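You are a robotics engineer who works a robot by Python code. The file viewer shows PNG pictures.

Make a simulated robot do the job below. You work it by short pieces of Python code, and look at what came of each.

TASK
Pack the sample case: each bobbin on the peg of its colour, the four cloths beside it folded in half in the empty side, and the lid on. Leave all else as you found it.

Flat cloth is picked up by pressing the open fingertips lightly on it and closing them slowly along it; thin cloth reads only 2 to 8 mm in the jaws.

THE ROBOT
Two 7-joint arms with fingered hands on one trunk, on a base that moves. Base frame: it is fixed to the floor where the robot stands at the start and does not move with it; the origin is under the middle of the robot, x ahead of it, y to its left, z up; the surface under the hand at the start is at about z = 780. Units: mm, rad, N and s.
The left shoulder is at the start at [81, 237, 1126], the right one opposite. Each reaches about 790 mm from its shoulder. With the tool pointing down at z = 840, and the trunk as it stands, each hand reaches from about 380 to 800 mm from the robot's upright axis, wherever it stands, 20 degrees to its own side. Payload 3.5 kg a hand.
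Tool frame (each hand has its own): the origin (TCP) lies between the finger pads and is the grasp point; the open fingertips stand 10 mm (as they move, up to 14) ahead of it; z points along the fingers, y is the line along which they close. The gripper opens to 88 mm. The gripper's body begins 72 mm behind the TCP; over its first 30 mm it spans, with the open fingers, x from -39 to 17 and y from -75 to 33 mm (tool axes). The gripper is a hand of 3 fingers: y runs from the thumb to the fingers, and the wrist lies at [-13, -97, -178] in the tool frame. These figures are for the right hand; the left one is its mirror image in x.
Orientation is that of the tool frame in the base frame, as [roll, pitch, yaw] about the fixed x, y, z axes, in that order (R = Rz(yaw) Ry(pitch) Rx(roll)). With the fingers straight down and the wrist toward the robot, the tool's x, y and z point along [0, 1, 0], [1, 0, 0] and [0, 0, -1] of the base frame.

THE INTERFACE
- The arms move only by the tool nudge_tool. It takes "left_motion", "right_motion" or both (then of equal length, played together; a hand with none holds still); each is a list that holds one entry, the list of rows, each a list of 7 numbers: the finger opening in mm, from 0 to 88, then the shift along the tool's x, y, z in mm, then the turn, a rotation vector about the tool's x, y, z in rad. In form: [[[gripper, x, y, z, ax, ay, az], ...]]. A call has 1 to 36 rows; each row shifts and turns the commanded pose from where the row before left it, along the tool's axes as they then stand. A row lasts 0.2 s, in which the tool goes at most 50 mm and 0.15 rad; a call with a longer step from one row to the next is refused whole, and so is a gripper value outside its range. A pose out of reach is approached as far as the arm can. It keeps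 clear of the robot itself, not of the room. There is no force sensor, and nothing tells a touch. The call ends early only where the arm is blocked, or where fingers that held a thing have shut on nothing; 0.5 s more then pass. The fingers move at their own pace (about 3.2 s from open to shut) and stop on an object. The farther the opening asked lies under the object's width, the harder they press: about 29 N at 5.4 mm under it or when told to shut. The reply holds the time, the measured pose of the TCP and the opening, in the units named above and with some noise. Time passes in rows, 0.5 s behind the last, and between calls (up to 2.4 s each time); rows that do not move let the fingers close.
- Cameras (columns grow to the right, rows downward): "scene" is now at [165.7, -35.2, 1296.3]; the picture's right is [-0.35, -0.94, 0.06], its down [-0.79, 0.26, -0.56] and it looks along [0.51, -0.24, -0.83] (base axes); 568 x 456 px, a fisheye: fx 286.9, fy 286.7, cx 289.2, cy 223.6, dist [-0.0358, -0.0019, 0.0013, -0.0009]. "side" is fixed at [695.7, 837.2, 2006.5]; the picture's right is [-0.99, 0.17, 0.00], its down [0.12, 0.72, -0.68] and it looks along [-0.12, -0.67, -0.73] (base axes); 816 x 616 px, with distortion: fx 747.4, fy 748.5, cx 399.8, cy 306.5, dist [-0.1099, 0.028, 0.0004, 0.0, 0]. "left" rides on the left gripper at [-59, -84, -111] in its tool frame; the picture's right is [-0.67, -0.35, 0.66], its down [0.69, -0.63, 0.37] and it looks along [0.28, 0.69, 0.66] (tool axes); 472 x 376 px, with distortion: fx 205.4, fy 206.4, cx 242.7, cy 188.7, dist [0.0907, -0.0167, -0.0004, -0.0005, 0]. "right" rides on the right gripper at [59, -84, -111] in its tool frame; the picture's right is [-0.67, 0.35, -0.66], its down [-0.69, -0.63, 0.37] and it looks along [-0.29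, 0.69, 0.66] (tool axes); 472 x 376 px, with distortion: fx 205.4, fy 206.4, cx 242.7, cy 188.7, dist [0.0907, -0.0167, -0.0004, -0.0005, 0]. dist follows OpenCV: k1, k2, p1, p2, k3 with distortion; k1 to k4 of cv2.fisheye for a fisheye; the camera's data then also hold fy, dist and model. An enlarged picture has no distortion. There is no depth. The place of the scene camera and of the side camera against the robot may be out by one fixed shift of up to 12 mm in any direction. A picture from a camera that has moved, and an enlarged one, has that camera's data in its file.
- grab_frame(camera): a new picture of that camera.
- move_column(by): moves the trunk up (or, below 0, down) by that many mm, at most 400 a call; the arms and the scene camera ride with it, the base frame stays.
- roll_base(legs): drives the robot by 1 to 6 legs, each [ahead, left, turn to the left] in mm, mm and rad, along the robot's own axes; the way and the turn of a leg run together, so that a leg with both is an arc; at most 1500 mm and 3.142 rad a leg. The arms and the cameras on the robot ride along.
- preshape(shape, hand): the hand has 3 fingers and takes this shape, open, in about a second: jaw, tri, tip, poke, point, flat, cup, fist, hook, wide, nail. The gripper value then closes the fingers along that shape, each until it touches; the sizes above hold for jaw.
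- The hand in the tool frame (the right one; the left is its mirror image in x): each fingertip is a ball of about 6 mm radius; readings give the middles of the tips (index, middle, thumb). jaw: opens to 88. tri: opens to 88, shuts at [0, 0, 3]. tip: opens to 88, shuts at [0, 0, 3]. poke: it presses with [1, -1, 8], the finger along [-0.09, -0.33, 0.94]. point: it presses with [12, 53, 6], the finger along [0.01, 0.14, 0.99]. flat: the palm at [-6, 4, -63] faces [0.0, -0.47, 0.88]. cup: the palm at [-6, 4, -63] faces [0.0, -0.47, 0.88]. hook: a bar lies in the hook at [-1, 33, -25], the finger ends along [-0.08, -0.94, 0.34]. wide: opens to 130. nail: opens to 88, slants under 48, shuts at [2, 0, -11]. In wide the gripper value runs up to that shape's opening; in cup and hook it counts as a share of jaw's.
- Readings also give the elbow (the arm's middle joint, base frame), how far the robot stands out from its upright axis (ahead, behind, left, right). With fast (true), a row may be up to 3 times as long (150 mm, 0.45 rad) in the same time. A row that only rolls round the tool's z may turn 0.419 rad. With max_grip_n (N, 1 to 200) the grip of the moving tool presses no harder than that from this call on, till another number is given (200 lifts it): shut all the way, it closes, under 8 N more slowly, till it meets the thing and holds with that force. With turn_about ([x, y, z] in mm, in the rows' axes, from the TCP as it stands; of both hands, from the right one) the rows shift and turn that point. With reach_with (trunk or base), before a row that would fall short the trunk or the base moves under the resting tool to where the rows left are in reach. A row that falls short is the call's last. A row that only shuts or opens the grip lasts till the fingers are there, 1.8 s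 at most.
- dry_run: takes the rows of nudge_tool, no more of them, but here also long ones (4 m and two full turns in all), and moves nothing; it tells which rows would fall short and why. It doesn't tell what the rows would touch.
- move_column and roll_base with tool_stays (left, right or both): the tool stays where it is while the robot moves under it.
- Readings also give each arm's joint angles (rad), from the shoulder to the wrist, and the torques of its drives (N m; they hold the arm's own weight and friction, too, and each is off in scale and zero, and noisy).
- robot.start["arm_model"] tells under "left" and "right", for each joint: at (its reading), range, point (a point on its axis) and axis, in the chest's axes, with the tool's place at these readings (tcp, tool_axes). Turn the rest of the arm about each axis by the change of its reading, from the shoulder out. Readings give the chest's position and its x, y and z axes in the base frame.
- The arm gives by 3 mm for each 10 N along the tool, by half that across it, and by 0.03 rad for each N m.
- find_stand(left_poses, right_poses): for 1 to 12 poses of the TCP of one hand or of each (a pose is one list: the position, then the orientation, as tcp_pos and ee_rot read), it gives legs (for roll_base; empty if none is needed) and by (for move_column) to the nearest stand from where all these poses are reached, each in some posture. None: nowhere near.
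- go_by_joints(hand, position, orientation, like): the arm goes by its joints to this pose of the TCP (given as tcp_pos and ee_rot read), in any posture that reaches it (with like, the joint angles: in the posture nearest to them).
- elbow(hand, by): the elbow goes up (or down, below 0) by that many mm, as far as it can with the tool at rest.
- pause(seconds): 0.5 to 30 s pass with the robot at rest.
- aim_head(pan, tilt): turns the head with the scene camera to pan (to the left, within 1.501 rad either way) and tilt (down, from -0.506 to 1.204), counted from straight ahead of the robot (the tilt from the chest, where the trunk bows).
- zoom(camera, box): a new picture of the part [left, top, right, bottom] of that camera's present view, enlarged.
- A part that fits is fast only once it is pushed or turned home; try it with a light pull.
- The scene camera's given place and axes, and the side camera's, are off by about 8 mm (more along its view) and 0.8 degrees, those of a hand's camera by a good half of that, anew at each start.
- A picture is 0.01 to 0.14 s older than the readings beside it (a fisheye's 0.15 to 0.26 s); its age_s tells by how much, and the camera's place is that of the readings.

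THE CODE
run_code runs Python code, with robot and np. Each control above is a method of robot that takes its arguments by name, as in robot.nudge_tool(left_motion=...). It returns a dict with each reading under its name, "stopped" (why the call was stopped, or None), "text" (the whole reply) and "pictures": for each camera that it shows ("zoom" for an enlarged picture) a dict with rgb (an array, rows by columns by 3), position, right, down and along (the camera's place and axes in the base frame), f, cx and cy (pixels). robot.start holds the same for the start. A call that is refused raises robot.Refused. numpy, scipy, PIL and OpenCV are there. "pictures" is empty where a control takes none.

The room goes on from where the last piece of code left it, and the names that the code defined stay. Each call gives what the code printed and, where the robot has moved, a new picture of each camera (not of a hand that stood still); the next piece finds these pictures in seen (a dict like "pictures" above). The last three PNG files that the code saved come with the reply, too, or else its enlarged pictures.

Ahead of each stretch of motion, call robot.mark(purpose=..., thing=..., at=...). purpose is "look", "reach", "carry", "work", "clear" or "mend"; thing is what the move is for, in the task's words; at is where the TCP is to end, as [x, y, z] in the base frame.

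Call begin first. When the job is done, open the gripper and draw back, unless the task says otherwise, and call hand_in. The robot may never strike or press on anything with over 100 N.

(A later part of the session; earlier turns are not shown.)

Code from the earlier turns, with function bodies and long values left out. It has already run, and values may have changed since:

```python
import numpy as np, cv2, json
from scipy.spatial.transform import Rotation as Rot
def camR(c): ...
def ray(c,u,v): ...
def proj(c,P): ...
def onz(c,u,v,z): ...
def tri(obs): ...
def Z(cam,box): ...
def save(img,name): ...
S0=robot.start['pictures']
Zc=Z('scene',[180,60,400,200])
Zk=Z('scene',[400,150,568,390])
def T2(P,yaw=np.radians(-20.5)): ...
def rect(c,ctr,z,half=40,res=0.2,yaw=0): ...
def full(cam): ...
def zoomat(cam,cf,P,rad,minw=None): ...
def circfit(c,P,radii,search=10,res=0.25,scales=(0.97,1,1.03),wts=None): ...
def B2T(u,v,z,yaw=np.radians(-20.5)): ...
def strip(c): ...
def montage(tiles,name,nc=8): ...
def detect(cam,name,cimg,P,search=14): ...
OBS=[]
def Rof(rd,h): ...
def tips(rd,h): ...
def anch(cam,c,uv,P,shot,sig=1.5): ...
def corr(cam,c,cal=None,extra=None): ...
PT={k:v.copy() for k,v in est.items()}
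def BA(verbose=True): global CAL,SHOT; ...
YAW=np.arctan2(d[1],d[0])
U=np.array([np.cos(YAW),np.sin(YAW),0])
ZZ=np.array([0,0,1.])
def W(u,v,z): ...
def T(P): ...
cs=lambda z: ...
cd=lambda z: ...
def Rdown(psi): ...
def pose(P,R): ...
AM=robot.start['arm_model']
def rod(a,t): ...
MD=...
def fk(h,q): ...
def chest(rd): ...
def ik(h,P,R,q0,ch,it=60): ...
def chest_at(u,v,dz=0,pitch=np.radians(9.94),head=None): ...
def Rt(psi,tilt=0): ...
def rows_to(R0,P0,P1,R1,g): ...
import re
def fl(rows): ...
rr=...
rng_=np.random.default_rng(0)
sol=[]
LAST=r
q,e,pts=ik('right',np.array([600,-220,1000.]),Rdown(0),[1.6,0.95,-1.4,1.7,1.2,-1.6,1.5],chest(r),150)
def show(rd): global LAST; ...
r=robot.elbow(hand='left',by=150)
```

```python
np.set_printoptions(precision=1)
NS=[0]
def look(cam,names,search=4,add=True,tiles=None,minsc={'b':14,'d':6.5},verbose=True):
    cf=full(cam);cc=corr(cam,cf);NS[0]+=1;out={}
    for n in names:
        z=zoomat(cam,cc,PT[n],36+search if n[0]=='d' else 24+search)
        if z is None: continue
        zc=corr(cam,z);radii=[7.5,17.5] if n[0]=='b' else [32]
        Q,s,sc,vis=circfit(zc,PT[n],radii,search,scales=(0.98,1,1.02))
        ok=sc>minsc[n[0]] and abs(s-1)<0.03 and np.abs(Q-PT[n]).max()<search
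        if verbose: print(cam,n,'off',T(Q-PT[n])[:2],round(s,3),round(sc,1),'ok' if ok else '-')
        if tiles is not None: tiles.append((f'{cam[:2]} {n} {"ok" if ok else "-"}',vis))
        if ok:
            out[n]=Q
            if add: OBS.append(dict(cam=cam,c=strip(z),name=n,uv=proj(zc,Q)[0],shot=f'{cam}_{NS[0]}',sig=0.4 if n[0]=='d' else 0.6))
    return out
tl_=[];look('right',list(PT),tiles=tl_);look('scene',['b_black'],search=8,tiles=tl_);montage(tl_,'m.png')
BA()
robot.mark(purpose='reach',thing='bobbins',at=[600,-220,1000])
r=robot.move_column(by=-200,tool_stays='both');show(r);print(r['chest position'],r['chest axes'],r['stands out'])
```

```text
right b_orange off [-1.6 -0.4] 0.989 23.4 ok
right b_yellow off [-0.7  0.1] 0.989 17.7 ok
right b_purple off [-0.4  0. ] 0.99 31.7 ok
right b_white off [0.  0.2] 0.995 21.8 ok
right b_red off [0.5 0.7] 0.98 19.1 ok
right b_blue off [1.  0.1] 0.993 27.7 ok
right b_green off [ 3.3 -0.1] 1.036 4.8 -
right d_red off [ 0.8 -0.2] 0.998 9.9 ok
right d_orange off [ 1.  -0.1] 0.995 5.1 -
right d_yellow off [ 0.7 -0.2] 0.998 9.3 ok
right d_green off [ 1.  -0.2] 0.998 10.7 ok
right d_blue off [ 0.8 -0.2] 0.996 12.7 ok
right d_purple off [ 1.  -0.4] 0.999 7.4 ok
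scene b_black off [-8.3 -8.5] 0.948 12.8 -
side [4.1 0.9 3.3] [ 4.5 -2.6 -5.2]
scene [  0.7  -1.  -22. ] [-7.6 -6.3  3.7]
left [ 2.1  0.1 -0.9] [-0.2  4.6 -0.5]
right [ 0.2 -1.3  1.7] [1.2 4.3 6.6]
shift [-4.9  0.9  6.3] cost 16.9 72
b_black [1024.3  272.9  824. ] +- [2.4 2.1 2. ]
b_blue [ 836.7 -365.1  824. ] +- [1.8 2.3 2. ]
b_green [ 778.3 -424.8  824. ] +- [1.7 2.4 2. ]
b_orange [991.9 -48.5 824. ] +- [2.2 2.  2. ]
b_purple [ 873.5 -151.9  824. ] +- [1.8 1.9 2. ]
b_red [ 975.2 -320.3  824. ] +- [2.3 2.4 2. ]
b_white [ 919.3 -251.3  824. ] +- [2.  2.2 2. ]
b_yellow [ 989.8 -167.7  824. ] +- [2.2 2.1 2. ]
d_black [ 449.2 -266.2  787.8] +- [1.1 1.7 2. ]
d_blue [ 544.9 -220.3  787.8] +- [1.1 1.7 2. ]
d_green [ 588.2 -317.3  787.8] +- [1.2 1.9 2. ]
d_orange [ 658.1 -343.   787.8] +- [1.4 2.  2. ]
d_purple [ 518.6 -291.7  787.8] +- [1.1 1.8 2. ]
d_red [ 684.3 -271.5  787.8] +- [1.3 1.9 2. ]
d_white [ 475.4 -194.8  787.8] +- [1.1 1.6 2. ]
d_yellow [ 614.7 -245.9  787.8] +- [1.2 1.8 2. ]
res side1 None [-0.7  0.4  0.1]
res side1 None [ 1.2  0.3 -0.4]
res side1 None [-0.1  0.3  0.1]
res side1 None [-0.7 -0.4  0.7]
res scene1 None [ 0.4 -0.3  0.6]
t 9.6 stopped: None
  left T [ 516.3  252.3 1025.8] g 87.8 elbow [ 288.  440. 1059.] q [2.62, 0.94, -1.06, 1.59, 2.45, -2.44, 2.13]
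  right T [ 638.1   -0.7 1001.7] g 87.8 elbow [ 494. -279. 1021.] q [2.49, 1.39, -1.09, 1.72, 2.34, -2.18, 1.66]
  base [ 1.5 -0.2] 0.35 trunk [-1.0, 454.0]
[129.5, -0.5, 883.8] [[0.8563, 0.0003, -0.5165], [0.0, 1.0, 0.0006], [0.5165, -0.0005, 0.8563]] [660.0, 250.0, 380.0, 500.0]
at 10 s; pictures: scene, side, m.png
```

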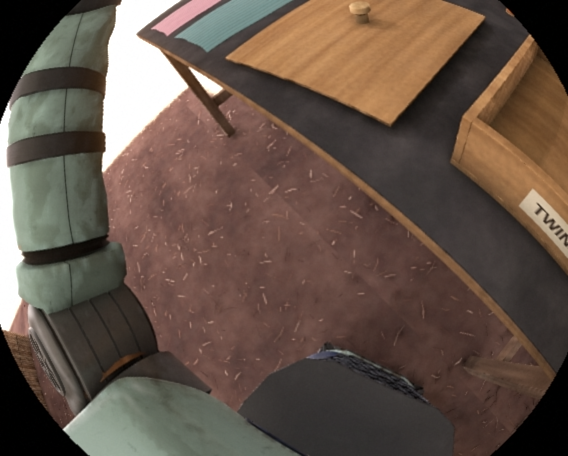

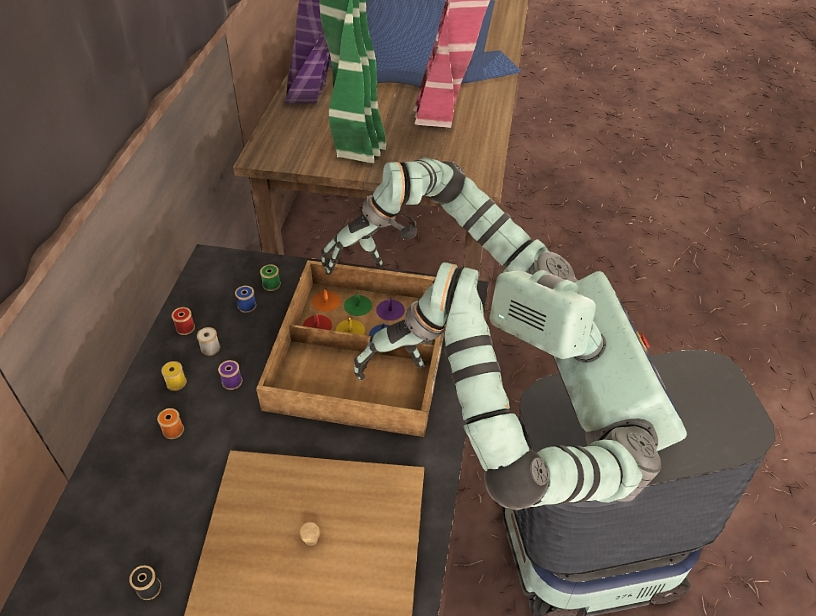

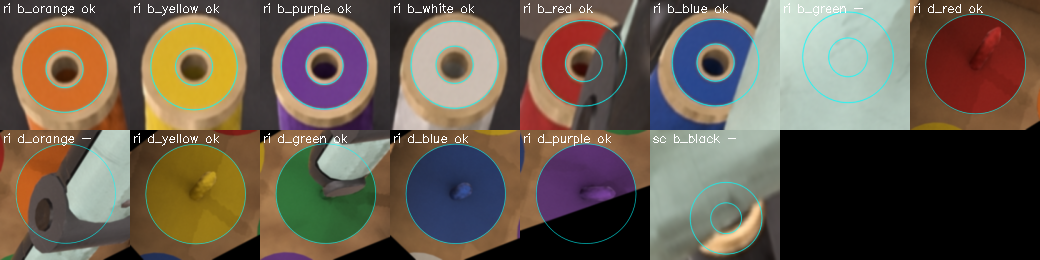

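```python
E=Z('side',[440,240,780,500]);F=Z('scene',[330,220,568,456]);G=Z('scene',[130,0,420,200])
E0=corr('side',S0['side'])
cp,cR=chest(robot.start)
for px in [(618,213),(655,365),(622,232),(663,350),(660,300),(778,298),(757,358)]:
    o,d=ray(E0,*px);print(px,[ (cR.T@(o+d*(y-o[1])/d[1]-cp)).round(0).tolist() for y in (-120,-80,80,120)])
print('leg',T(onz(cs(S0['scene']),315,335,0)),T(onz(cs(Zk),225,300,0)),T(onz(cs(Zc),167,523,0)))
print('other table leg',T(onz(cs(S0['scene']),400,325,0)),T(onz(cs(S0['scene']),487,272,760)),T(onz(E0,501,195,760)),T(onz(E0,234,168,760)))
```

```text
(618, 213) [[96.0, -119.0, 51.0], [112.0, -79.0, 91.0], [180.0, 81.0, 247.0], [197.0, 121.0, 286.0]]
(655, 365) [[-18.0, -119.0, -452.0], [4.0, -79.0, -391.0], [90.0, 81.0, -151.0], [112.0, 121.0, -91.0]]
(622, 232) [[86.0, -119.0, 1.0], [103.0, -79.0, 43.0], [172.0, 81.0, 207.0], [189.0, 121.0, 249.0]]
(663, 350) [[-32.0, -119.0, -401.0], [-10.0, -79.0, -343.0], [79.0, 81.0, -111.0], [101.0, 121.0, -53.0]]
(660, 300) [[-8.0, -119.0, -222.0], [13.0, -79.0, -171.0], [98.0, 81.0, 31.0], [119.0, 121.0, 81.0]]
(778, 298) [[-291.0, -119.0, -315.0], [-258.0, -79.0, -261.0], [-126.0, 81.0, -43.0], [-93.0, 121.0, 11.0]]
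(757, 358) [[-284.0, -119.0, -530.0], [-251.0, -79.0, -467.0], [-121.0, 81.0, -213.0], [-88.0, 121.0, -150.0]]
leg [ 411.1 -167.8    0. ] [ 436.1 -171.2    0. ] [ 430.1 1351.7    0. ]
other table leg [ 435.3 -603.3    0. ] [ 382.9 -541.9  760. ] [ 382.  -590.7  760. ] [1130.4 -574.1  760. ]
at 10 s; pictures: 131_zoom.png, 132_zoom.png, 133_zoom.png
```

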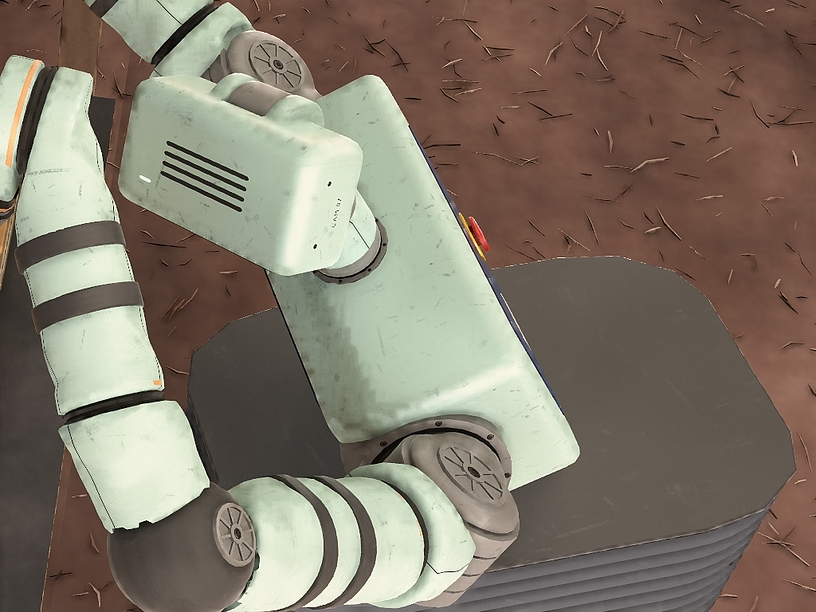

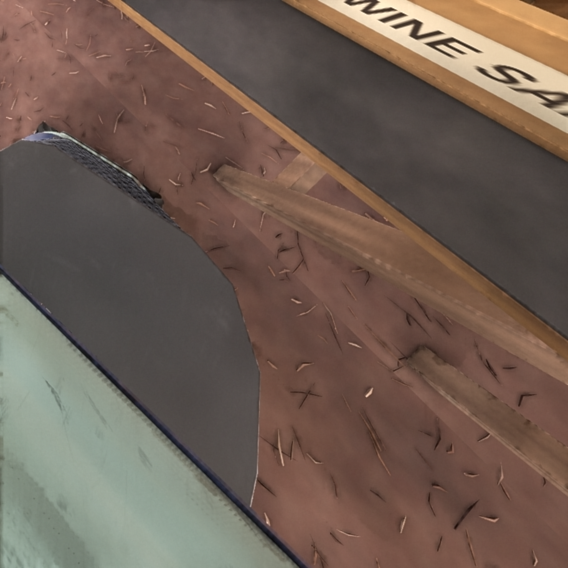

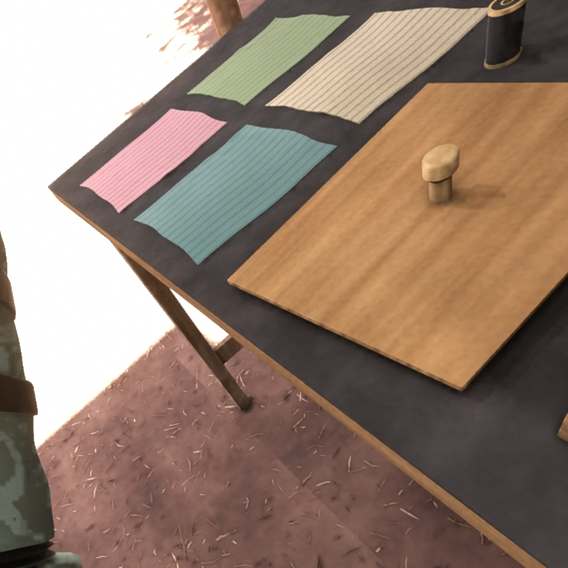

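```python
def chest_c(u,v,c,pitch=None,head=None):
    if pitch is None: pitch=np.radians(np.interp(c,[-200,0],[31.1,9.94]))
    head=YAW if head is None else head
    Rz=rod(ZZ,head);return W(u,v,0)+Rz@np.array([-29.7+305*np.sin(pitch),0,822+c+305*np.cos(pitch)]),Rz@rod(np.array([0,1.,0]),pitch)
def clear(pts):
    Tp=T(pts);seg=[(Tp[1],Tp[3],48),(Tp[3],Tp[5],45),(Tp[3],Tp[3],58)];m=[1e9,1e9]
    for a,b,rad in seg:
        X=a+np.linspace(0,1,15)[:,None]*(b-a)
        for j,(lo,hi) in enumerate([([457,-152,780],[788,214,852]),([378,-233,750],[1100,1426,780])]):
            d=np.linalg.norm(np.maximum(0,np.maximum(np.array(lo)-X,X-np.array(hi))),axis=1).min()-rad;m[j]=min(m[j],d)
    return np.round(m)
Q0=[[2.2,0.9,-1.2,1.2,2,-1.8,1.8],[2.0,0.5,-2.0,1.0,2.5,-1.5,1.8],[2.2,1.2,-2.2,1.6,2.5,-1.5,1.8],[1.8,0.5,-1.0,1.2,1.5,-1.8,1.5]]
def tryp(h,P,R,ch,lab=''):
    out=[]
    for q0 in Q0:
        q,e,pts=ik(h,P,R,q0,ch,120)
        out.append(f'e{e:.0f}' if e>1 else f'[elb z{pts[3][2]:.0f} q4 {q[3]:.1f} clr {clear(pts)}]')
    print(lab,h,*out)
for vb in (150,):
  for c in (-200,-175):
    ch=chest_c(160,vb,c);print('vb',vb,'c',c)
    for k,h in [('red','right'),('white','right'),('yellow','left'),('yellow','right'),('orange','left'),('blue','right')]:
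        sh=T(ch[0]+ch[1]@MD[h]['pt'][1]);d=T(PT['b_'+k])-sh;ps=np.arctan2(d[1],d[0])
        for tilt in (0,0.15,0.3): tryp(h,PT['b_'+k]-[0,0,10],Rt(ps,tilt),ch,f'{k} t{tilt}')
    for k in ('red','orange','yellow','green','blue','purple','white','black'):
        tryp('right',PT['d_'+k]+[0,0,36],Rt(0.7),ch,'peg '+k);tryp('left',PT['d_'+k]+[0,0,36],Rt(-0.8),ch,'peg '+k)
```

```text
1.4 clr [-41.  16.]]
yellow t0 left [elb z928 q4 0.5 clr [83. 58.]] [elb z953 q4 0.5 clr [93. 61.]] [elb z952 q4 0.5 clr [93. 61.]] [elb z917 q4 0.5 clr [78. 57.]]
yellow t0.15 left [elb z910 q4 0.9 clr [81. 55.]] [elb z966 q4 0.9 clr [92. 61.]] [elb z963 q4 0.9 clr [92. 61.]] [elb z885 q4 0.9 clr [73. 47.]]
yellow t0.3 left [elb z899 q4 1.1 clr [69. 53.]] [elb z977 q4 1.1 clr [77. 62.]] [elb z969 q4 1.1 clr [76. 61.]] [elb z865 q4 1.1 clr [62. 27.]]
yellow t0 right e9 e9 e9 e9
yellow t0.15 right [elb z916 q4 0.6 clr [-5. 57.]] [elb z952 q4 0.6 clr [ 9. 62.]] [elb z949 q4 0.6 clr [ 8. 61.]] [elb z901 q4 0.6 clr [-12.  55.]]
yellow t0.3 right [elb z901 q4 0.9 clr [-12.  55.]] [elb z964 q4 0.9 clr [14. 62.]] [elb z958 q4 0.9 clr [11. 61.]] [elb z874 q4 0.9 clr [-36.  36.]]
orange t0 left [elb z916 q4 1.2 clr [142.  55.]] [elb z989 q4 1.2 clr [144.  62.]] [elb z987 q4 1.2 clr [144.  62.]] [elb z880 q4 1.2 clr [138.  42.]]
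orange t0.15 left [elb z908 q4 1.4 clr [127.  53.]] [elb z997 q4 1.4 clr [127.  63.]] [elb z991 q4 1.4 clr [127.  62.]] [elb z866 q4 1.4 clr [127.  28.]]
orange t0.3 left [elb z902 q4 1.5 clr [111.  52.]] [elb z1003 q4 1.5 clr [111.  64.]] [elb z994 q4 1.5 clr [111.  63.]] [elb z853 q4 1.5 clr [111.  15.]]
blue t0 right [elb z920 q4 1.4 clr [-3. 55.]] [elb z1004 q4 1.4 clr [33. 64.]] [elb z1001 q4 1.4 clr [32. 64.]] [elb z875 q4 1.4 clr [-25.  37.]]
blue t0.15 right [elb z916 q4 1.6 clr [-4. 54.]] [elb z1009 q4 1.6 clr [37. 65.]] [elb z1003 q4 1.6 clr [35. 64.]] [elb z865 q4 1.6 clr [-29.  30.]]
blue t0.3 right [elb z912 q4 1.7 clr [-3. 53.]] [elb z1012 q4 1.7 clr [40. 65.]] [elb z1002 q4 1.7 clr [36. 64.]] [elb z856 q4 1.7 clr [-28.  28.]]
peg red right [elb z925 q4 2.1 clr [17. 52.]] [elb z1000 q4 2.1 clr [49. 65.]] [elb z1000 q4 2.1 clr [48. 65.]] [elb z872 q4 2.1 clr [-3. 44.]]
peg red left [elb z929 q4 1.5 clr [61. 59.]] [elb z1013 q4 1.5 clr [104.  65.]] [elb z1008 q4 1.5 clr [105.  65.]] [elb z882 q4 1.5 clr [26. 44.]]
peg orange right [elb z939 q4 2.0 clr [39. 50.]] [elb z982 q4 2.1 clr [55. 65.]] [elb z983 q4 2.1 clr [56. 66.]] [elb z889 q4 2.0 clr [26. 44.]]
peg orange left [elb z934 q4 1.1 clr [34. 61.]] [elb z994 q4 1.1 clr [89. 65.]] [elb z991 q4 1.1 clr [88. 65.]] [elb z898 q4 1.1 clr [-3. 56.]]
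peg yellow right [elb z946 q4 2.4 clr [35. 52.]] [elb z998 q4 2.4 clr [59. 68.]] [elb z997 q4 2.4 clr [59. 68.]] [elb z892 q4 2.3 clr [17. 46.]]
peg yellow left [elb z946 q4 1.7 clr [71. 60.]] [elb z1043 q4 1.7 clr [104.  67.]] [elb z1037 q4 1.7 clr [105.  66.]] [elb z888 q4 1.7 clr [30. 50.]]
peg green right [elb z973 q4 2.3 clr [61. 50.]] [elb z962 q4 2.3 clr [67. 68.]] [elb z961 q4 2.3 clr [67. 69.]] [elb z1003 q4 2.3 clr [68. 45.]]
peg green left [elb z945 q4 1.4 clr [48. 61.]] [elb z1024 q4 1.4 clr [105.  67.]] [elb z1020 q4 1.4 clr [103.  67.]] [elb z895 q4 1.4 clr [-2. 56.]]
peg blue right e17 e26 e26 e17
peg blue left [elb z970 q4 1.9 clr [86. 62.]] [elb z1073 q4 1.9 clr [104.  69.]] [elb z1067 q4 1.9 clr [105.  69.]] [elb z908 q4 1.9 clr [40. 56.]]
peg purple right e5 e13 e13 [elb z855 q4 2.5 clr [61. 32.]]
peg purple left [elb z964 q4 1.6 clr [62. 63.]] [elb z1053 q4 1.6 clr [105.  69.]] [elb z1047 q4 1.6 clr [104.  69.]] [elb z905 q4 1.6 clr [ 1. 57.]]
peg white right e42 e71 e71 e42
peg white left [elb z1002 q4 2.0 clr [105.  64.]] [elb z1103 q4 2.0 clr [105.  72.]] [elb z1096 q4 2.0 clr [105.  71.]] [elb z938 q4 2.0 clr [50. 60.]]
peg black right e48 e54 e54 e31
peg black left [elb z988 q4 1.7 clr [76. 65.]] [elb z1078 q4 1.7 clr [105.  71.]] [elb z1073 q4 1.7 clr [105.  71.]] [elb z924 q4 1.7 clr [14. 60.]]
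vb 150 c -175
red t0 right e12 e12 e12 e12
red t0.15 right [elb z934 q4 0.6 clr [23. 89.]] [elb z966 q4 0.6 clr [36. 95.]] [elb z964 q4 0.6 clr [35. 94.]] [elb z921 q4 0.6 clr [11. 83.]]
red t0.3 right [elb z920 q4 0.9 clr [10. 82.]] [elb z981 q4 0.9 clr [42. 96.]] [elb z976 q4 0.9 clr [40. 95.]] [elb z894 q4 0.9 clr [-16.  56.]]
white t0 right [elb z936 q4 1.0 clr [23. 89.]] [elb z1000 q4 1.0 clr [50. 97.]] [elb z997 q4 1.0 clr [49. 97.]] [elb z906 q4 1.0 clr [-4. 68.]]
white t0.15 right [elb z927 q4 1.2 clr [18. 87.]] [elb z1011 q4 1.2 clr [54. 98.]] [elb z1005 q4 1.2 clr [52. 98.]] [elb z890 q4 1.2 clr [-20.  52.]]
white t0.3 right [elb z919 q4 1.4 clr [15. 81.]] [elb z1021 q4 1.4 clr [58. 99.]] [elb z1010 q4 1.4 clr [54. 98.]] [elb z875 q4 1.4 clr [-28.  37.]]
yellow t0 left [elb z950 q4 0.3 clr [87. 92.]] [elb z962 q4 0.3 clr [92. 95.]] [elb z961 q4 0.3 clr [92. 94.]] [elb z945 q4 0.3 clr [82. 91.]]
yellow t0.15 left [elb z929 q4 0.8 clr [83. 88.]] [elb z981 q4 0.8 clr [94. 96.]] [elb z977 q4 0.8 clr [93. 96.]] [elb z907 q4 0.8 clr [77. 69.]]
yellow t0.3 left [elb z918 q4 1.0 clr [70. 80.]] [elb z995 q4 1.1 clr [77. 97.]] [elb z986 q4 1.1 clr [77. 96.]] [elb z887 q4 1.0 clr [65. 49.]]
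yellow t0 right e15 e16 e16 e15
yellow t0.15 right [elb z936 q4 0.5 clr [25. 91.]] [elb z963 q4 0.5 clr [36. 95.]] [elb z960 q4 0.5 clr [35. 95.]] [elb z925 q4 0.5 clr [15. 87.]]
yellow t0.3 right [elb z921 q4 0.9 clr [11. 83.]] [elb z979 q4 0.9 clr [42. 97.]] [elb z972 q4 0.9 clr [39. 96.]] [elb z897 q4 0.9 clr [-13.  59.]]
orange t0 left [elb z935 q4 1.1 clr [143.  88.]] [elb z1008 q4 1.1 clr [144.  97.]] [elb z1006 q4 1.1 clr [144.  97.]] [elb z901 q4 1.1 clr [139.  63.]]
orange t0.15 left [elb z928 q4 1.3 clr [127.  86.]] [elb z1018 q4 1.3 clr [127.  98.]] [elb z1012 q4 1.3 clr [127.  97.]] [elb z887 q4 1.3 clr [127.  49.]]
orange t0.3 left [elb z922 q4 1.5 clr [111.  84.]] [elb z1026 q4 1.5 clr [111.  99.]] [elb z1015 q4 1.5 clr [111.  98.]] [elb z875 q4 1.5 clr [111.  37.]]
blue t0 right [elb z940 q4 1.4 clr [25. 88.]] [elb z1026 q4 1.4 clr [64. 99.]] [elb z1023 q4 1.4 clr [62. 98.]] [elb z895 q4 1.4 clr [ 2. 57.]]
blue t0.15 right [elb z936 q4 1.6 clr [25. 87.]] [elb z1033 q4 1.6 clr [ 68. 100.]] [elb z1026 q4 1.6 clr [65. 99.]] [elb z886 q4 1.6 clr [-0. 50.]]
blue t0.3 right [elb z932 q4 1.7 clr [25. 86.]] [elb z1037 q4 1.7 clr [ 58. 100.]] [elb z1026 q4 1.7 clr [58. 99.]] [elb z878 q4 1.7 clr [-0. 48.]]
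peg red right [elb z946 q4 2.1 clr [44. 87.]] [elb z1029 q4 2.1 clr [ 78. 100.]] [elb z1027 q4 2.1 clr [ 78. 100.]] [elb z892 q4 2.1 clr [21. 68.]]
peg red left [elb z945 q4 1.4 clr [71. 91.]] [elb z1032 q4 1.5 clr [105. 100.]] [elb z1026 q4 1.5 clr [105. 100.]] [elb z897 q4 1.4 clr [37. 59.]]
peg orange right [elb z962 q4 2.0 clr [64. 85.]] [elb z1014 q4 2.0 clr [ 84. 100.]] [elb z1014 q4 2.0 clr [ 84. 100.]] [elb z911 q4 2.0 clr [49. 76.]]
peg orange left [elb z950 q4 1.1 clr [49. 94.]] [elb z1012 q4 1.1 clr [105. 100.]] [elb z1007 q4 1.1 clr [103. 100.]] [elb z915 q4 1.1 clr [13. 77.]]
peg yellow right [elb z969 q4 2.4 clr [62. 87.]] [elb z1030 q4 2.4 clr [ 88. 103.]] [elb z1028 q4 2.4 clr [ 87. 102.]] [elb z911 q4 2.3 clr [42. 77.]]
peg yellow left [elb z960 q4 1.7 clr [81. 93.]] [elb z1063 q4 1.7 clr [105. 102.]] [elb z1056 q4 1.7 clr [104. 102.]] [elb z900 q4 1.7 clr [40. 62.]]
peg green right [elb z1000 q4 2.3 clr [85. 85.]] [elb z999 q4 2.3 clr [ 94. 103.]] [elb z999 q4 2.3 clr [ 94. 103.]] [elb z1003 q4 2.3 clr [89. 81.]]
peg green left [elb z960 q4 1.4 clr [62. 95.]] [elb z1043 q4 1.4 clr [104. 102.]] [elb z1037 q4 1.4 clr [104. 102.]] [elb z909 q4 1.4 clr [12. 71.]]
peg blue right e20 e28 e28 e20
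peg blue left [elb z982 q4 1.9 clr [93. 96.]] [elb z1094 q4 1.9 clr [105. 104.]] [elb z1085 q4 1.9 clr [104. 104.]] [elb z915 q4 1.9 clr [47. 77.]]
peg purple right e7 e15 e15 [elb z893 q4 2.5 clr [87. 72.]]
peg purple left [elb z978 q4 1.6 clr [76. 97.]] [elb z1072 q4 1.6 clr [105. 104.]] [elb z1066 q4 1.6 clr [104. 104.]] [elb z916 q4 1.6 clr [13. 78.]]
peg white right e50 e76 e76 e50
peg white left [elb z1012 q4 2.1 clr [105.  99.]] [elb z1123 q4 2.1 clr [104. 107.]] [elb z1115 q4 2.1 clr [105. 106.]] [elb z943 q4 2.0 clr [57. 92.]]
peg black right e54 e59 e59 e38
peg black left [elb z1001 q4 1.7 clr [93. 99.]] [elb z1098 q4 1.7 clr [105. 107.]] [elb z1092 q4 1.7 clr [104. 106.]] [elb z932 q4 1.7 clr [23. 91.]]
at 10 s; pictures: none, as the robot has not moved
```

```python
print(seen['scene']['position'])
def cur(h,rd=None):
    rd=rd or LAST;return np.array(rd[h+'_tcp_pos']),Rof(rd,h)
def emu(h,stand,wps):
    x,y,hd=LAST['robot x, y, heading'];Rz=rod(ZZ,hd-YAW-(stand[2] if len(stand)>2 else 0));b=W(stand[0],stand[1],0)
    P0,R0=cur(h);rows=[]
    for P,R in wps:
        P1=Rz@(P-b)+[x,y,0];R1=Rz@R;rows+=rows_to(R0,P0,P1,R1,60);P0,R0=P1,R1
    t=robot.dry_run(**{h+'_motion':fl(rows)})['text'].split('\n')[0]
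    return re.sub(r'; (with reach_with|no clear|the last pose).*','',t).replace(h+' hand would fall short: ','')[:170]
def seq(k,psb,psp,tilt):
    b=PT['b_'+k];d=PT['d_'+k]
    return [(b+[0,0,70],Rt(psb,tilt)),(b-[0,0,10],Rt(psb,tilt)),(b+[0,0,80],Rt(psb,tilt)),(d+[0,0,120],Rt(psp,tilt)),(d+[0,0,36],Rt(psp,tilt))]
for stand in [(160,150),(160,220),(60,150),(60,220)]:
    print(stand)
    for k,h in [('red','right'),('white','right'),('yellow','right'),('orange','right'),('blue','right'),('green','right'),('purple','right'),('yellow','left'),('orange','left'),('purple','left'),('black','left')]:
        if stand[0]<100 and k in('red','white','yellow','orange'): continue
        sh=np.array([stand[0]+183,stand[1]+(238 if h=='left' else -238)]);d=T(PT['b_'+k])[:2]-sh;ps=np.arctan2(d[1],d[0]);dist=np.linalg.norm(d)
        tilt=0 if dist<650 else 0.25
        print(' ',k,h,round(dist),emu(h,stand,seq(k,ps,0.8 if h=='right' else -0.8,tilt)))
save(np.zeros((8,8,3),np.uint8),'n.png')
```

```text
[ 325.8   57.  1007.1]
(160, 150)
  red right 694 every row is in reach
  white right 630 row 5 (row 5: joint 4 at its end (1 is at the shoulder); short by 68.0 mm and 0.0 rad
  yellow right 699 every row is in reach
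  orange right 716 row 1, 2, 3 (row 1: the arm would meet the other arm; short by 65.0 mm and 0.087 rad; another posture of the arm reaches the last pose
  blue right 569 row 5 (row 5: joint 4 at its end (1 is at the shoulder); short by 11.0 mm and 0.0 rad; another posture of the arm reaches the last pose
  green right 536 every row is in reach
  purple right 584 every row is in reach
  yellow left 676 every row is in reach
  orange left 612 row 4, 5 (row 4: the arm would meet the robot's body; short by 57.0 mm and 0.087 rad
  purple left 577 every row is in reach
  black left 569 row 4, 5 (row 4: the arm would meet the robot's body; short by 319.0 mm and 0.489 rad
(160, 220)
  red right 685 every row is in reach
  white right 615 row 5 (row 5: joint 4 at its end (1 is at the shoulder); short by 42.0 mm and 0.0 rad
  yellow right 675 every row is in reach
  orange right 682 every row is in reach
  blue right 569 every row is in reach
  green right 546 every row is in reach
  purple right 558 every row is in reach
  yellow left 700 every row is in reach
  orange left 627 row 4, 5 (row 4: the arm would meet the robot's body; short by 124.0 mm and 0.157 rad
  purple left 609 row 4, 5 (row 4: the arm would meet the other arm; short by 198.0 mm and 0.14 rad
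  black left 546 row 4, 5 (row 4: the arm would meet the robot's body; short by 305.0 mm and 0.419 rad
(60, 150)
  blue right 669 every row is in reach
  green right 635 every row is in reach
  purple right 676 every row is in reach
  purple left 670 every row is in reach
  black left 663 row 4, 5 (row 4: the arm would meet the robot's body; short by 182.0 mm and 0.262 rad; another posture of the arm reaches the last pose
(60, 220)
  blue right 669 every row is in reach
  green right 644 every row is in reach
  purple right 653 every row is in reach
  purple left 697 row 4, 5 (row 4: the arm would meet the robot's body; short by 46.0 mm and 0.035 rad
  black left 643 row 4, 5 (row 4: the arm would meet the robot's body; short by 62.0 mm and 0.087 rad
at 10 s; pictures: scene, side, n.png
```

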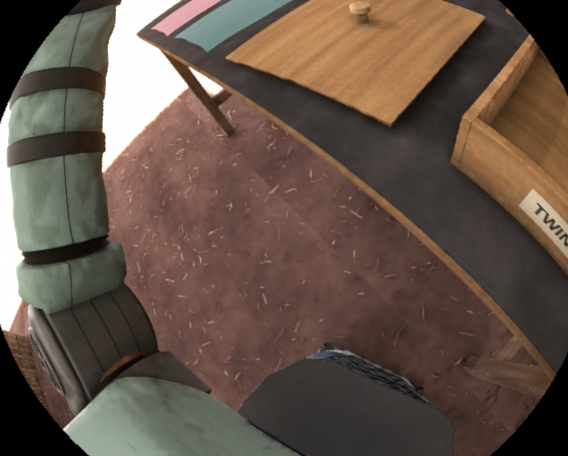

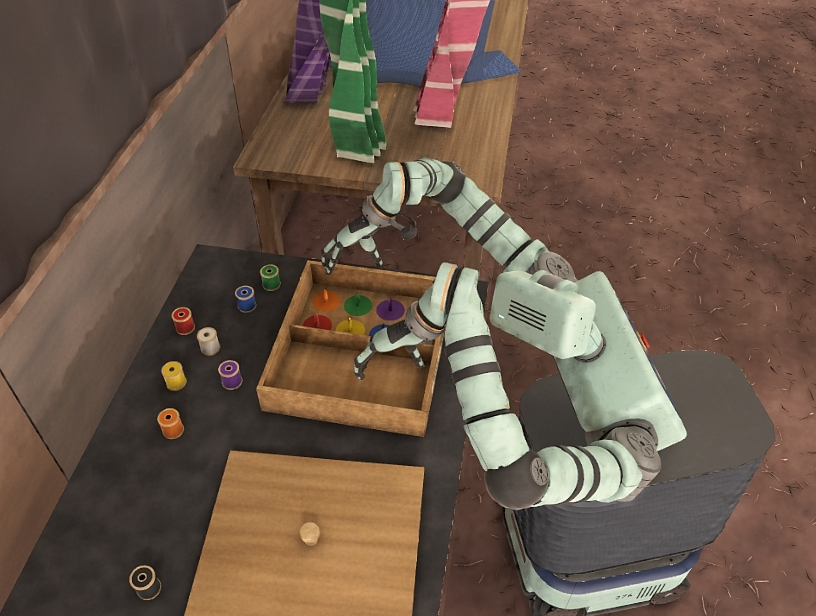

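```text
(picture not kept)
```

```python
def leg_to(u,v,dh=0):
    x,y,hd=LAST['robot x, y, heading'];d=rod(ZZ,-hd)@(W(u,v,0)-[x,y,0]);th=YAW+dh-hd
    if abs(th)>1e-4: d=rod(ZZ,-th/2)@d*(th/2)/np.sin(th/2)
    return [float(d[0]),float(d[1]),float(th)]
print(leg_to(162,250))
robot.mark(purpose='reach',thing='red bobbin',at=list(W(760,30,1020)))
r=robot.move_column(by=20);show(r);print(r['chest position'],r['chest axes'])
r=robot.roll_base(legs=[leg_to(162,250)]);show(r)
r=robot.aim_head(pan=-0.5,tilt=0.1);show(r)
```

```text
[202.67900906430495, 219.56012199652133, -0.34996365779562477]
t 10.6 stopped: None
  left T [ 520.5  253.3 1042.2] g 87.8 elbow [ 238.  432. 1127.] q [2.8, 1.0, -1.46, 1.58, 2.36, -1.99, 1.83]
  right T [ 641.7    1.3 1018. ] g 87.8 elbow [ 482. -283. 1052.] q [2.47, 1.38, -1.17, 1.7, 2.28, -2.08, 1.59]
  base [ 1.6 -0.2] 0.35 trunk [-21.0, 434.0]
[120.1, -0.5, 908.8] [[0.8774, 0.0003, -0.4797], [0.0, 1.0, 0.0006], [0.4797, -0.0005, 0.8774]]
t 13.2 stopped: None
  left T [ 731.6  308.4 1044.6] g 87.8 elbow [ 530.  573. 1127.] q [2.8, 1.0, -1.46, 1.59, 2.36, -1.99, 1.83]
  right T [ 760.3   30.1 1020.4] g 87.8 elbow [ 517. -184. 1052.] q [2.47, 1.38, -1.16, 1.7, 2.28, -2.08, 1.59]
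  base [158.3 246.3] -0.0 trunk [-21.0, 434.0]
t 14.9 stopped: None
  left T [ 732.   308.5 1044.1] g 87.8 elbow [ 530.  573. 1127.] q [2.8, 1.0, -1.46, 1.59, 2.36, -1.99, 1.83]
  right T [ 760.7   30.1 1020. ] g 87.8 elbow [ 517. -184. 1052.] q [2.46, 1.38, -1.16, 1.7, 2.28, -2.08, 1.59]
  base [158.2 246.3] -0.0 trunk [-21.0, 434.0]
at 15 s; pictures: scene, right, left, side
```

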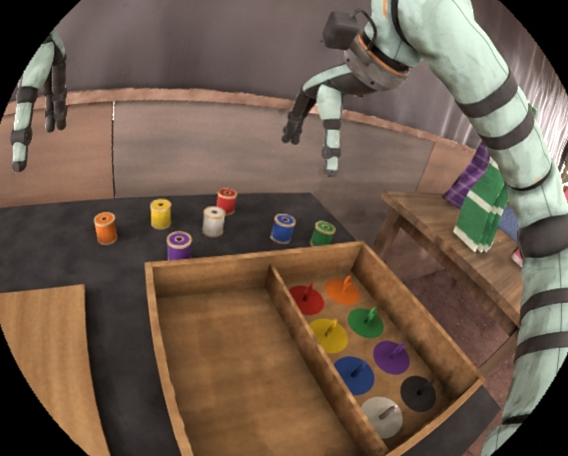

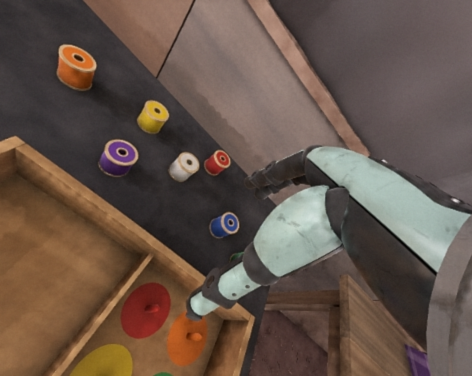

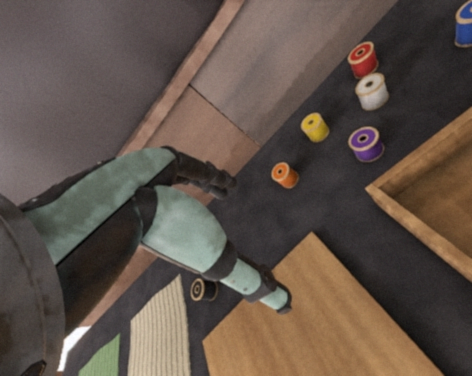

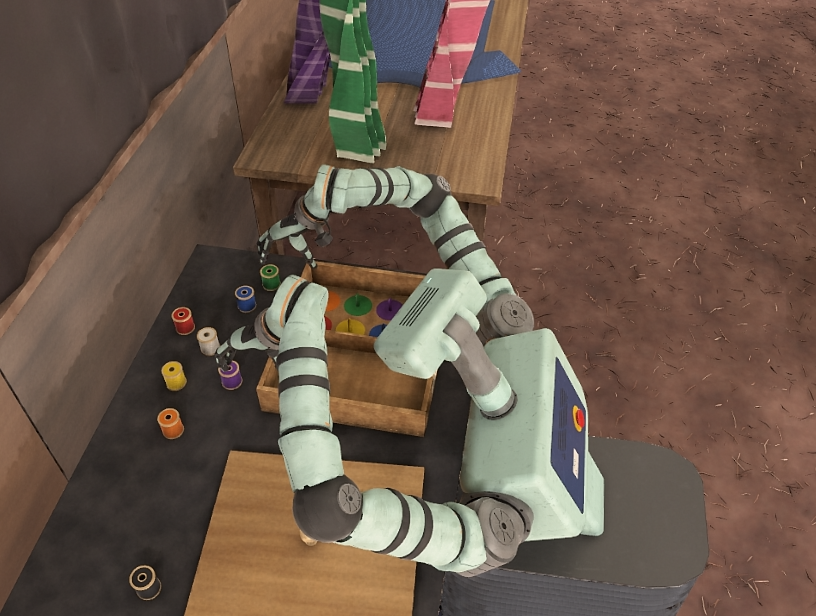

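```python
tl_=[]
for cam in ('right','left','scene'): look(cam,list(PT),tiles=tl_,search=6)
look('side',['d_blue','d_purple'],tiles=tl_)
montage(tl_,'m.png',10)
BA()
```

```text
right b_orange off [-1.2 -1. ] 0.992 26.0 ok
right b_yellow off [-1.  -0.6] 0.992 20.5 ok
right b_purple off [-0.5 -0.5] 0.993 33.8 ok
right b_white off [-0.6 -0.5] 0.997 23.3 ok
right b_red off [-0.6 -0.6] 0.994 31.2 ok
right b_blue off [-0.2 -0.5] 0.994 34.9 ok
right b_green off [-4.7  2.2] 1.021 6.8 -
right b_black off [-3.6 -7.7] 1.02 0.0 -
right d_red off [-0.1 -0.5] 0.999 10.1 ok
right d_orange off [ 0.  -0.5] 1.003 7.7 ok
left b_orange off [-1.2 -0.6] 0.99 23.8 ok
left b_yellow off [-1.5 -0.2] 0.987 18.9 ok
left b_purple off [-1.   0.1] 0.989 33.4 ok
left b_white off [-1.5  0.3] 0.992 22.9 ok
left b_red off [-1.8  0.5] 0.988 29.1 ok
left b_black off [-0.7 -1.7] 0.99 35.5 ok
left d_green off [-3.6 -7.7] 1.02 0.0 -
scene b_orange off [-1.3 -2.2] 0.99 24.0 ok
scene b_yellow off [-1.2 -2. ] 0.992 18.4 ok
scene b_purple off [-0.7 -1.6] 0.994 33.1 ok
scene b_white off [-0.5 -1.8] 0.997 22.4 ok
scene b_red off [-0.2 -1.9] 0.994 28.7 ok
scene b_blue off [-0.3 -1.8] 0.995 32.3 ok
scene b_green off [-0.2 -2. ] 0.996 29.8 ok
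scene d_red off [-0.  -1.5] 1.0 8.6 ok
scene d_orange off [ 0.3 -1.7] 0.998 8.3 ok
scene d_yellow off [ 0.1 -1.4] 0.996 8.3 ok
scene d_green off [ 0.2 -1.2] 1.001 11.7 ok
scene d_blue off [ 0.2 -1.2] 0.999 10.9 ok
scene d_purple off [ 0.2 -1.1] 1.001 11.5 ok
scene d_white off [ 0.3 -1.1] 0.997 10.6 ok
scene d_black off [ 0.1 -1. ] 0.999 11.9 ok
side d_blue off [ 0.5 -0.7] 0.977 5.3 -
side d_purple off [-0.1 -0. ] 1.001 8.0 ok
side [3.2 1.2 5.2] [ 5.4 -2.  -4.8]
scene [  1.   -2.6 -23.2] [-9.  -6.5  4.4]
left [ 1.7 -0.2 -1.6] [-0.7  5.5 -0.4]
right [ 0.5 -1.2  1.6] [0.6 3.5 7.2]
shift [-4.8  1.3  5.2] cost 19.1 102
b_black [1023.5  271.9  824.1] +- [1.8 1.7 1.5]
b_blue [ 835.9 -365.2  824.1] +- [1.3 1.5 1.5]
b_green [ 777.5 -424.9  824.1] +- [1.3 1.5 1.5]
b_orange [991.  -49.  824.1] +- [1.6 1.5 1.5]
b_purple [ 872.7 -152.2  824.1] +- [1.3 1.4 1.5]
b_red [ 974.1 -320.4  824.1] +- [1.6 1.6 1.5]
b_white [ 918.4 -251.5  824.1] +- [1.4 1.5 1.5]
b_yellow [ 988.7 -168.1  824.1] +- [1.6 1.5 1.5]
d_black [ 448.9 -266.2  788. ] +- [0.9 1.2 1.4]
d_blue [ 544.6 -220.4  788. ] +- [0.9 1.2 1.4]
d_green [ 587.8 -317.4  788. ] +- [1.  1.3 1.4]
d_orange [ 657.6 -343.2  788. ] +- [1.  1.3 1.4]
d_purple [ 518.3 -291.8  788. ] +- [0.9 1.2 1.4]
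d_red [ 683.7 -271.6  788. ] +- [1.  1.3 1.4]
d_white [ 475.1 -194.8  788. ] +- [0.9 1.2 1.4]
d_yellow [ 614.2 -246.1  788. ] +- [1.  1.2 1.4]
res side1 None [-0.5  0.3  0.3]
res side1 None [ 1.2  0.1 -0.2]
res side1 None [0.  0.3 0. ]
res side1 None [-0.8 -0.3  0.7]
res scene1 None [ 0.2 -0.2  0.4]
at 15 s; pictures: m.png
```

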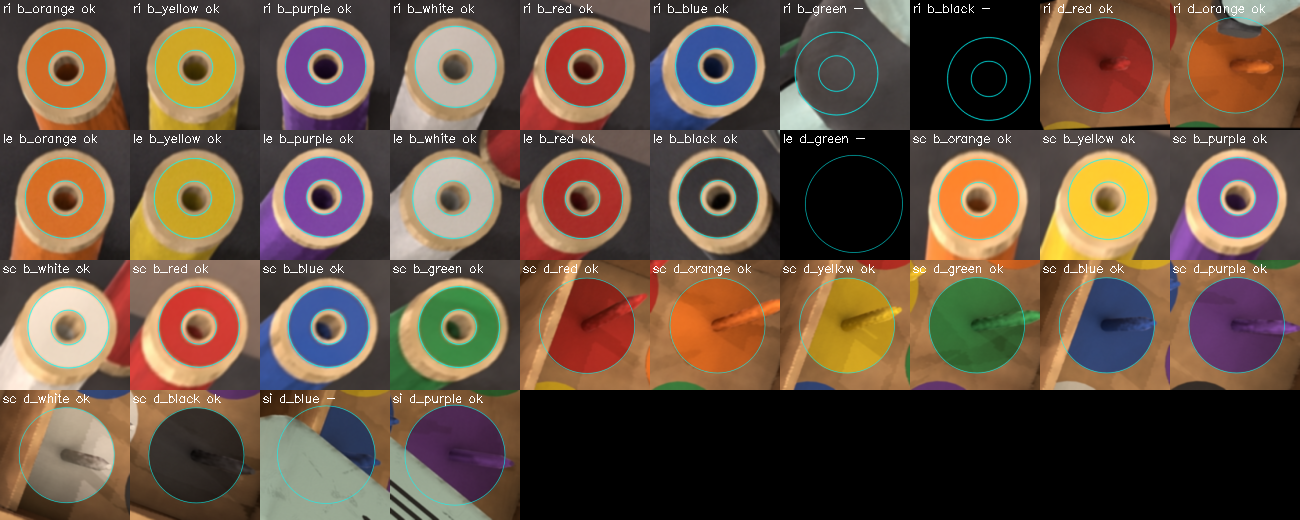

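```python
from scipy.spatial.transform import Slerp
GR={'left':88.,'right':88.}
def plan(h,wps,blend=30,vmax=45,amax=0.14):
    """wps: (P,R[,speed mm/row]); returns dense P, R, cumulative time in rows, segment index"""
    P0,R0=cur(h);Ps=[P0]+[np.array(w[0],float) for w in wps];Rs=[R0]+[w[1] for w in wps];sp=[w[2] if len(w)>2 else vmax for w in wps]
    n=len(wps);ss=np.linspace(0,n,n*100+1);seg=np.minimum(ss.astype(int),n-1);fr=ss-seg;Ps=np.array(Ps)
    P=Ps[seg]+(Ps[seg+1]-Ps[seg])*fr[:,None];L=np.linalg.norm(np.diff(Ps,axis=0),axis=1)
    for k in range(1,n):
        b=min(blend,0.45*L[k-1],0.45*L[k])
        if b<1: continue
        a0=k-b/L[k-1];a1=k+b/L[k];A_=Ps[k]+(Ps[k-1]-Ps[k])*b/L[k-1];B_=Ps[k]+(Ps[k+1]-Ps[k])*b/L[k]
        m=(ss>a0)&(ss<a1);t=np.where(ss[m]<k,0.5*(ss[m]-a0)/(k-a0),0.5+0.5*(ss[m]-k)/(a1-k))[:,None]
        P[m]=(1-t)**2*A_+2*t*(1-t)*Ps[k]+t**2*B_
    RR=Slerp(np.arange(n+1),Rot.from_matrix(Rs))(ss)
    dt=np.maximum(np.linalg.norm(np.diff(P,axis=0),axis=1)/np.array(sp)[seg[:-1]],(RR[:-1].inv()*RR[1:]).magnitude()/amax)+1e-6
    return P,RR,np.r_[0,np.cumsum(dt)],ss
def mkrows(h,pl,N,g,tq=None):
    P,RR,tt,ss=pl
    w=np.ones(N)
    if N>=4: w[0]=w[-1]=0.5
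    tq=np.r_[0,np.cumsum(w)]/w.sum()*tt[-1] if tq is None else tq
    Pq=np.stack([np.interp(tq,tt,P[:,i]) for i in range(3)],1);Rq=Slerp(tt,RR)(np.clip(tq,0,tt[-1])).as_matrix();sq=np.interp(tq,tt,ss)
    rows=[]
    for i in range(N):
        gi=g(sq[i+1]) if callable(g) else g
        rows+=rows_to(Rq[i],Pq[i],Pq[i+1],Rq[i+1],gi)
    return rows
def go(left=None,right=None,gl=None,gr=None,blend=30,dry=False,check=True,quiet=False,sync=False,**kw):
    pls={h:plan(h,w,blend) for h,w in(('left',left),('right',right)) if w}
    N=int(np.ceil(max(p[2][-1] for p in pls.values())));N=N+1 if N>=3 else max(N,1)
    gs={'left':gl,'right':gr};rows={}
    if sync and len(pls)==2:
        tt=np.r_[0,np.cumsum(np.maximum(*[np.diff(p[2]) for p in pls.values()]))];pls={h:(p[0],p[1],tt,p[3]) for h,p in pls.items()};N=int(np.ceil(tt[-1]));N=N+1 if N>=3 else max(N,1)
    for h,p in pls.items(): rows[h]=mkrows(h,p,N,GR[h] if gs[h] is None else gs[h])
    if dry or (check and N<=36):
        t=robot.dry_run(**{h+'_motion':fl(v[:36]) for h,v in rows.items()})['text']
        if dry: print(N,t.split('\n')[0],[l for l in t.split('\n')[1:] if 'short' in l]);return
        if 'short' in t: print(t);raise RuntimeError('dry run falls short')
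    for k in range(0,N,36):
        rd=robot.nudge_tool(**{h+'_motion':fl(v[k:k+36]) for h,v in rows.items()},**kw)
        if rd['stopped']: break
    for h in rows: GR[h]=rows[h][-1][0]
    global LAST;LAST=rd
    if not quiet or rd['stopped']: show(rd)
    for h,w in(('left',left),('right',right)):
        if w:
            P,R=cur(h);print('  err',h,T(P-w[-1][0]),(Rot.from_matrix(R@w[-1][1].T).as_rotvec()*1e3).round(0),'rows',N)
    if rd['stopped']: raise RuntimeError(rd['stopped'])
    return rd
def grip(gl=None,gr=None,n=1,**kw):
    global LAST
    a={}
    for h,g in(('left',gl),('right',gr)):
        if g is not None: a[h+'_motion']=fl([[g,0,0,0,0,0,0]]*n);GR[h]=g
    rd=robot.nudge_tool(**a,**kw);LAST=rd
    print('grip t',rd['clock'],rd['stopped'],[(h,rd[h+'_grip_width'],T(rd[h+'_tcp_pos']).round(1).tolist()) for h in('left','right') if h+'_motion' in a]);return rd
R=Rt(-0.1);G_=PT['b_green']+[0,0,-8]+1.0*R[:,0]
robot.mark(purpose='reach',thing='green bobbin',at=list(G_))
r=go(right=[(G_+[0,0,70],R),(G_,R,20)],gr=62,left=[(W(690,560,960),Rt(0))])
tl_=[];look('right',list(PT),tiles=tl_,search=5)
H1=Z('side',[220,210,360,315]);H2=zoomat('scene',corr('scene',full('scene')),PT['b_green']+[0,0,20],80)
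```

```text
t 18.0 stopped: None
  left T [688.7 561.  961.4] g 87.8 elbow [ 405.  755. 1013.] q [2.38, 1.84, -1.19, 2.06, 2.28, -1.87, 1.38]
  right T [ 876.4 -130.6  816.4] g 64.4 elbow [ 506. -231.  953.] q [1.82, 1.51, -1.09, 1.5, 1.75, -1.37, 0.99]
  base [158.2 246.3] -0.0 trunk [-21.0, 434.0]
   ["left joints allow a turn about the tool's z of: [1.047, -1.047]", "right joints allow a turn about the tool's z of: [1.92, -1.396]"]
  err left [-1.3  1.   1.4] [-0. -0.  5.] rows 10
  err right [0.2 0.1 0.3] [ 0. -4.  0.] rows 10
right b_blue off [-0.4  0.9] 0.996 33.3 ok
right b_green off [-0.4  0.6] 0.996 27.1 ok
at 18 s; pictures: scene, right, left, side, 213_zoom.png, 214_zoom.png, 216_zoom.png
```

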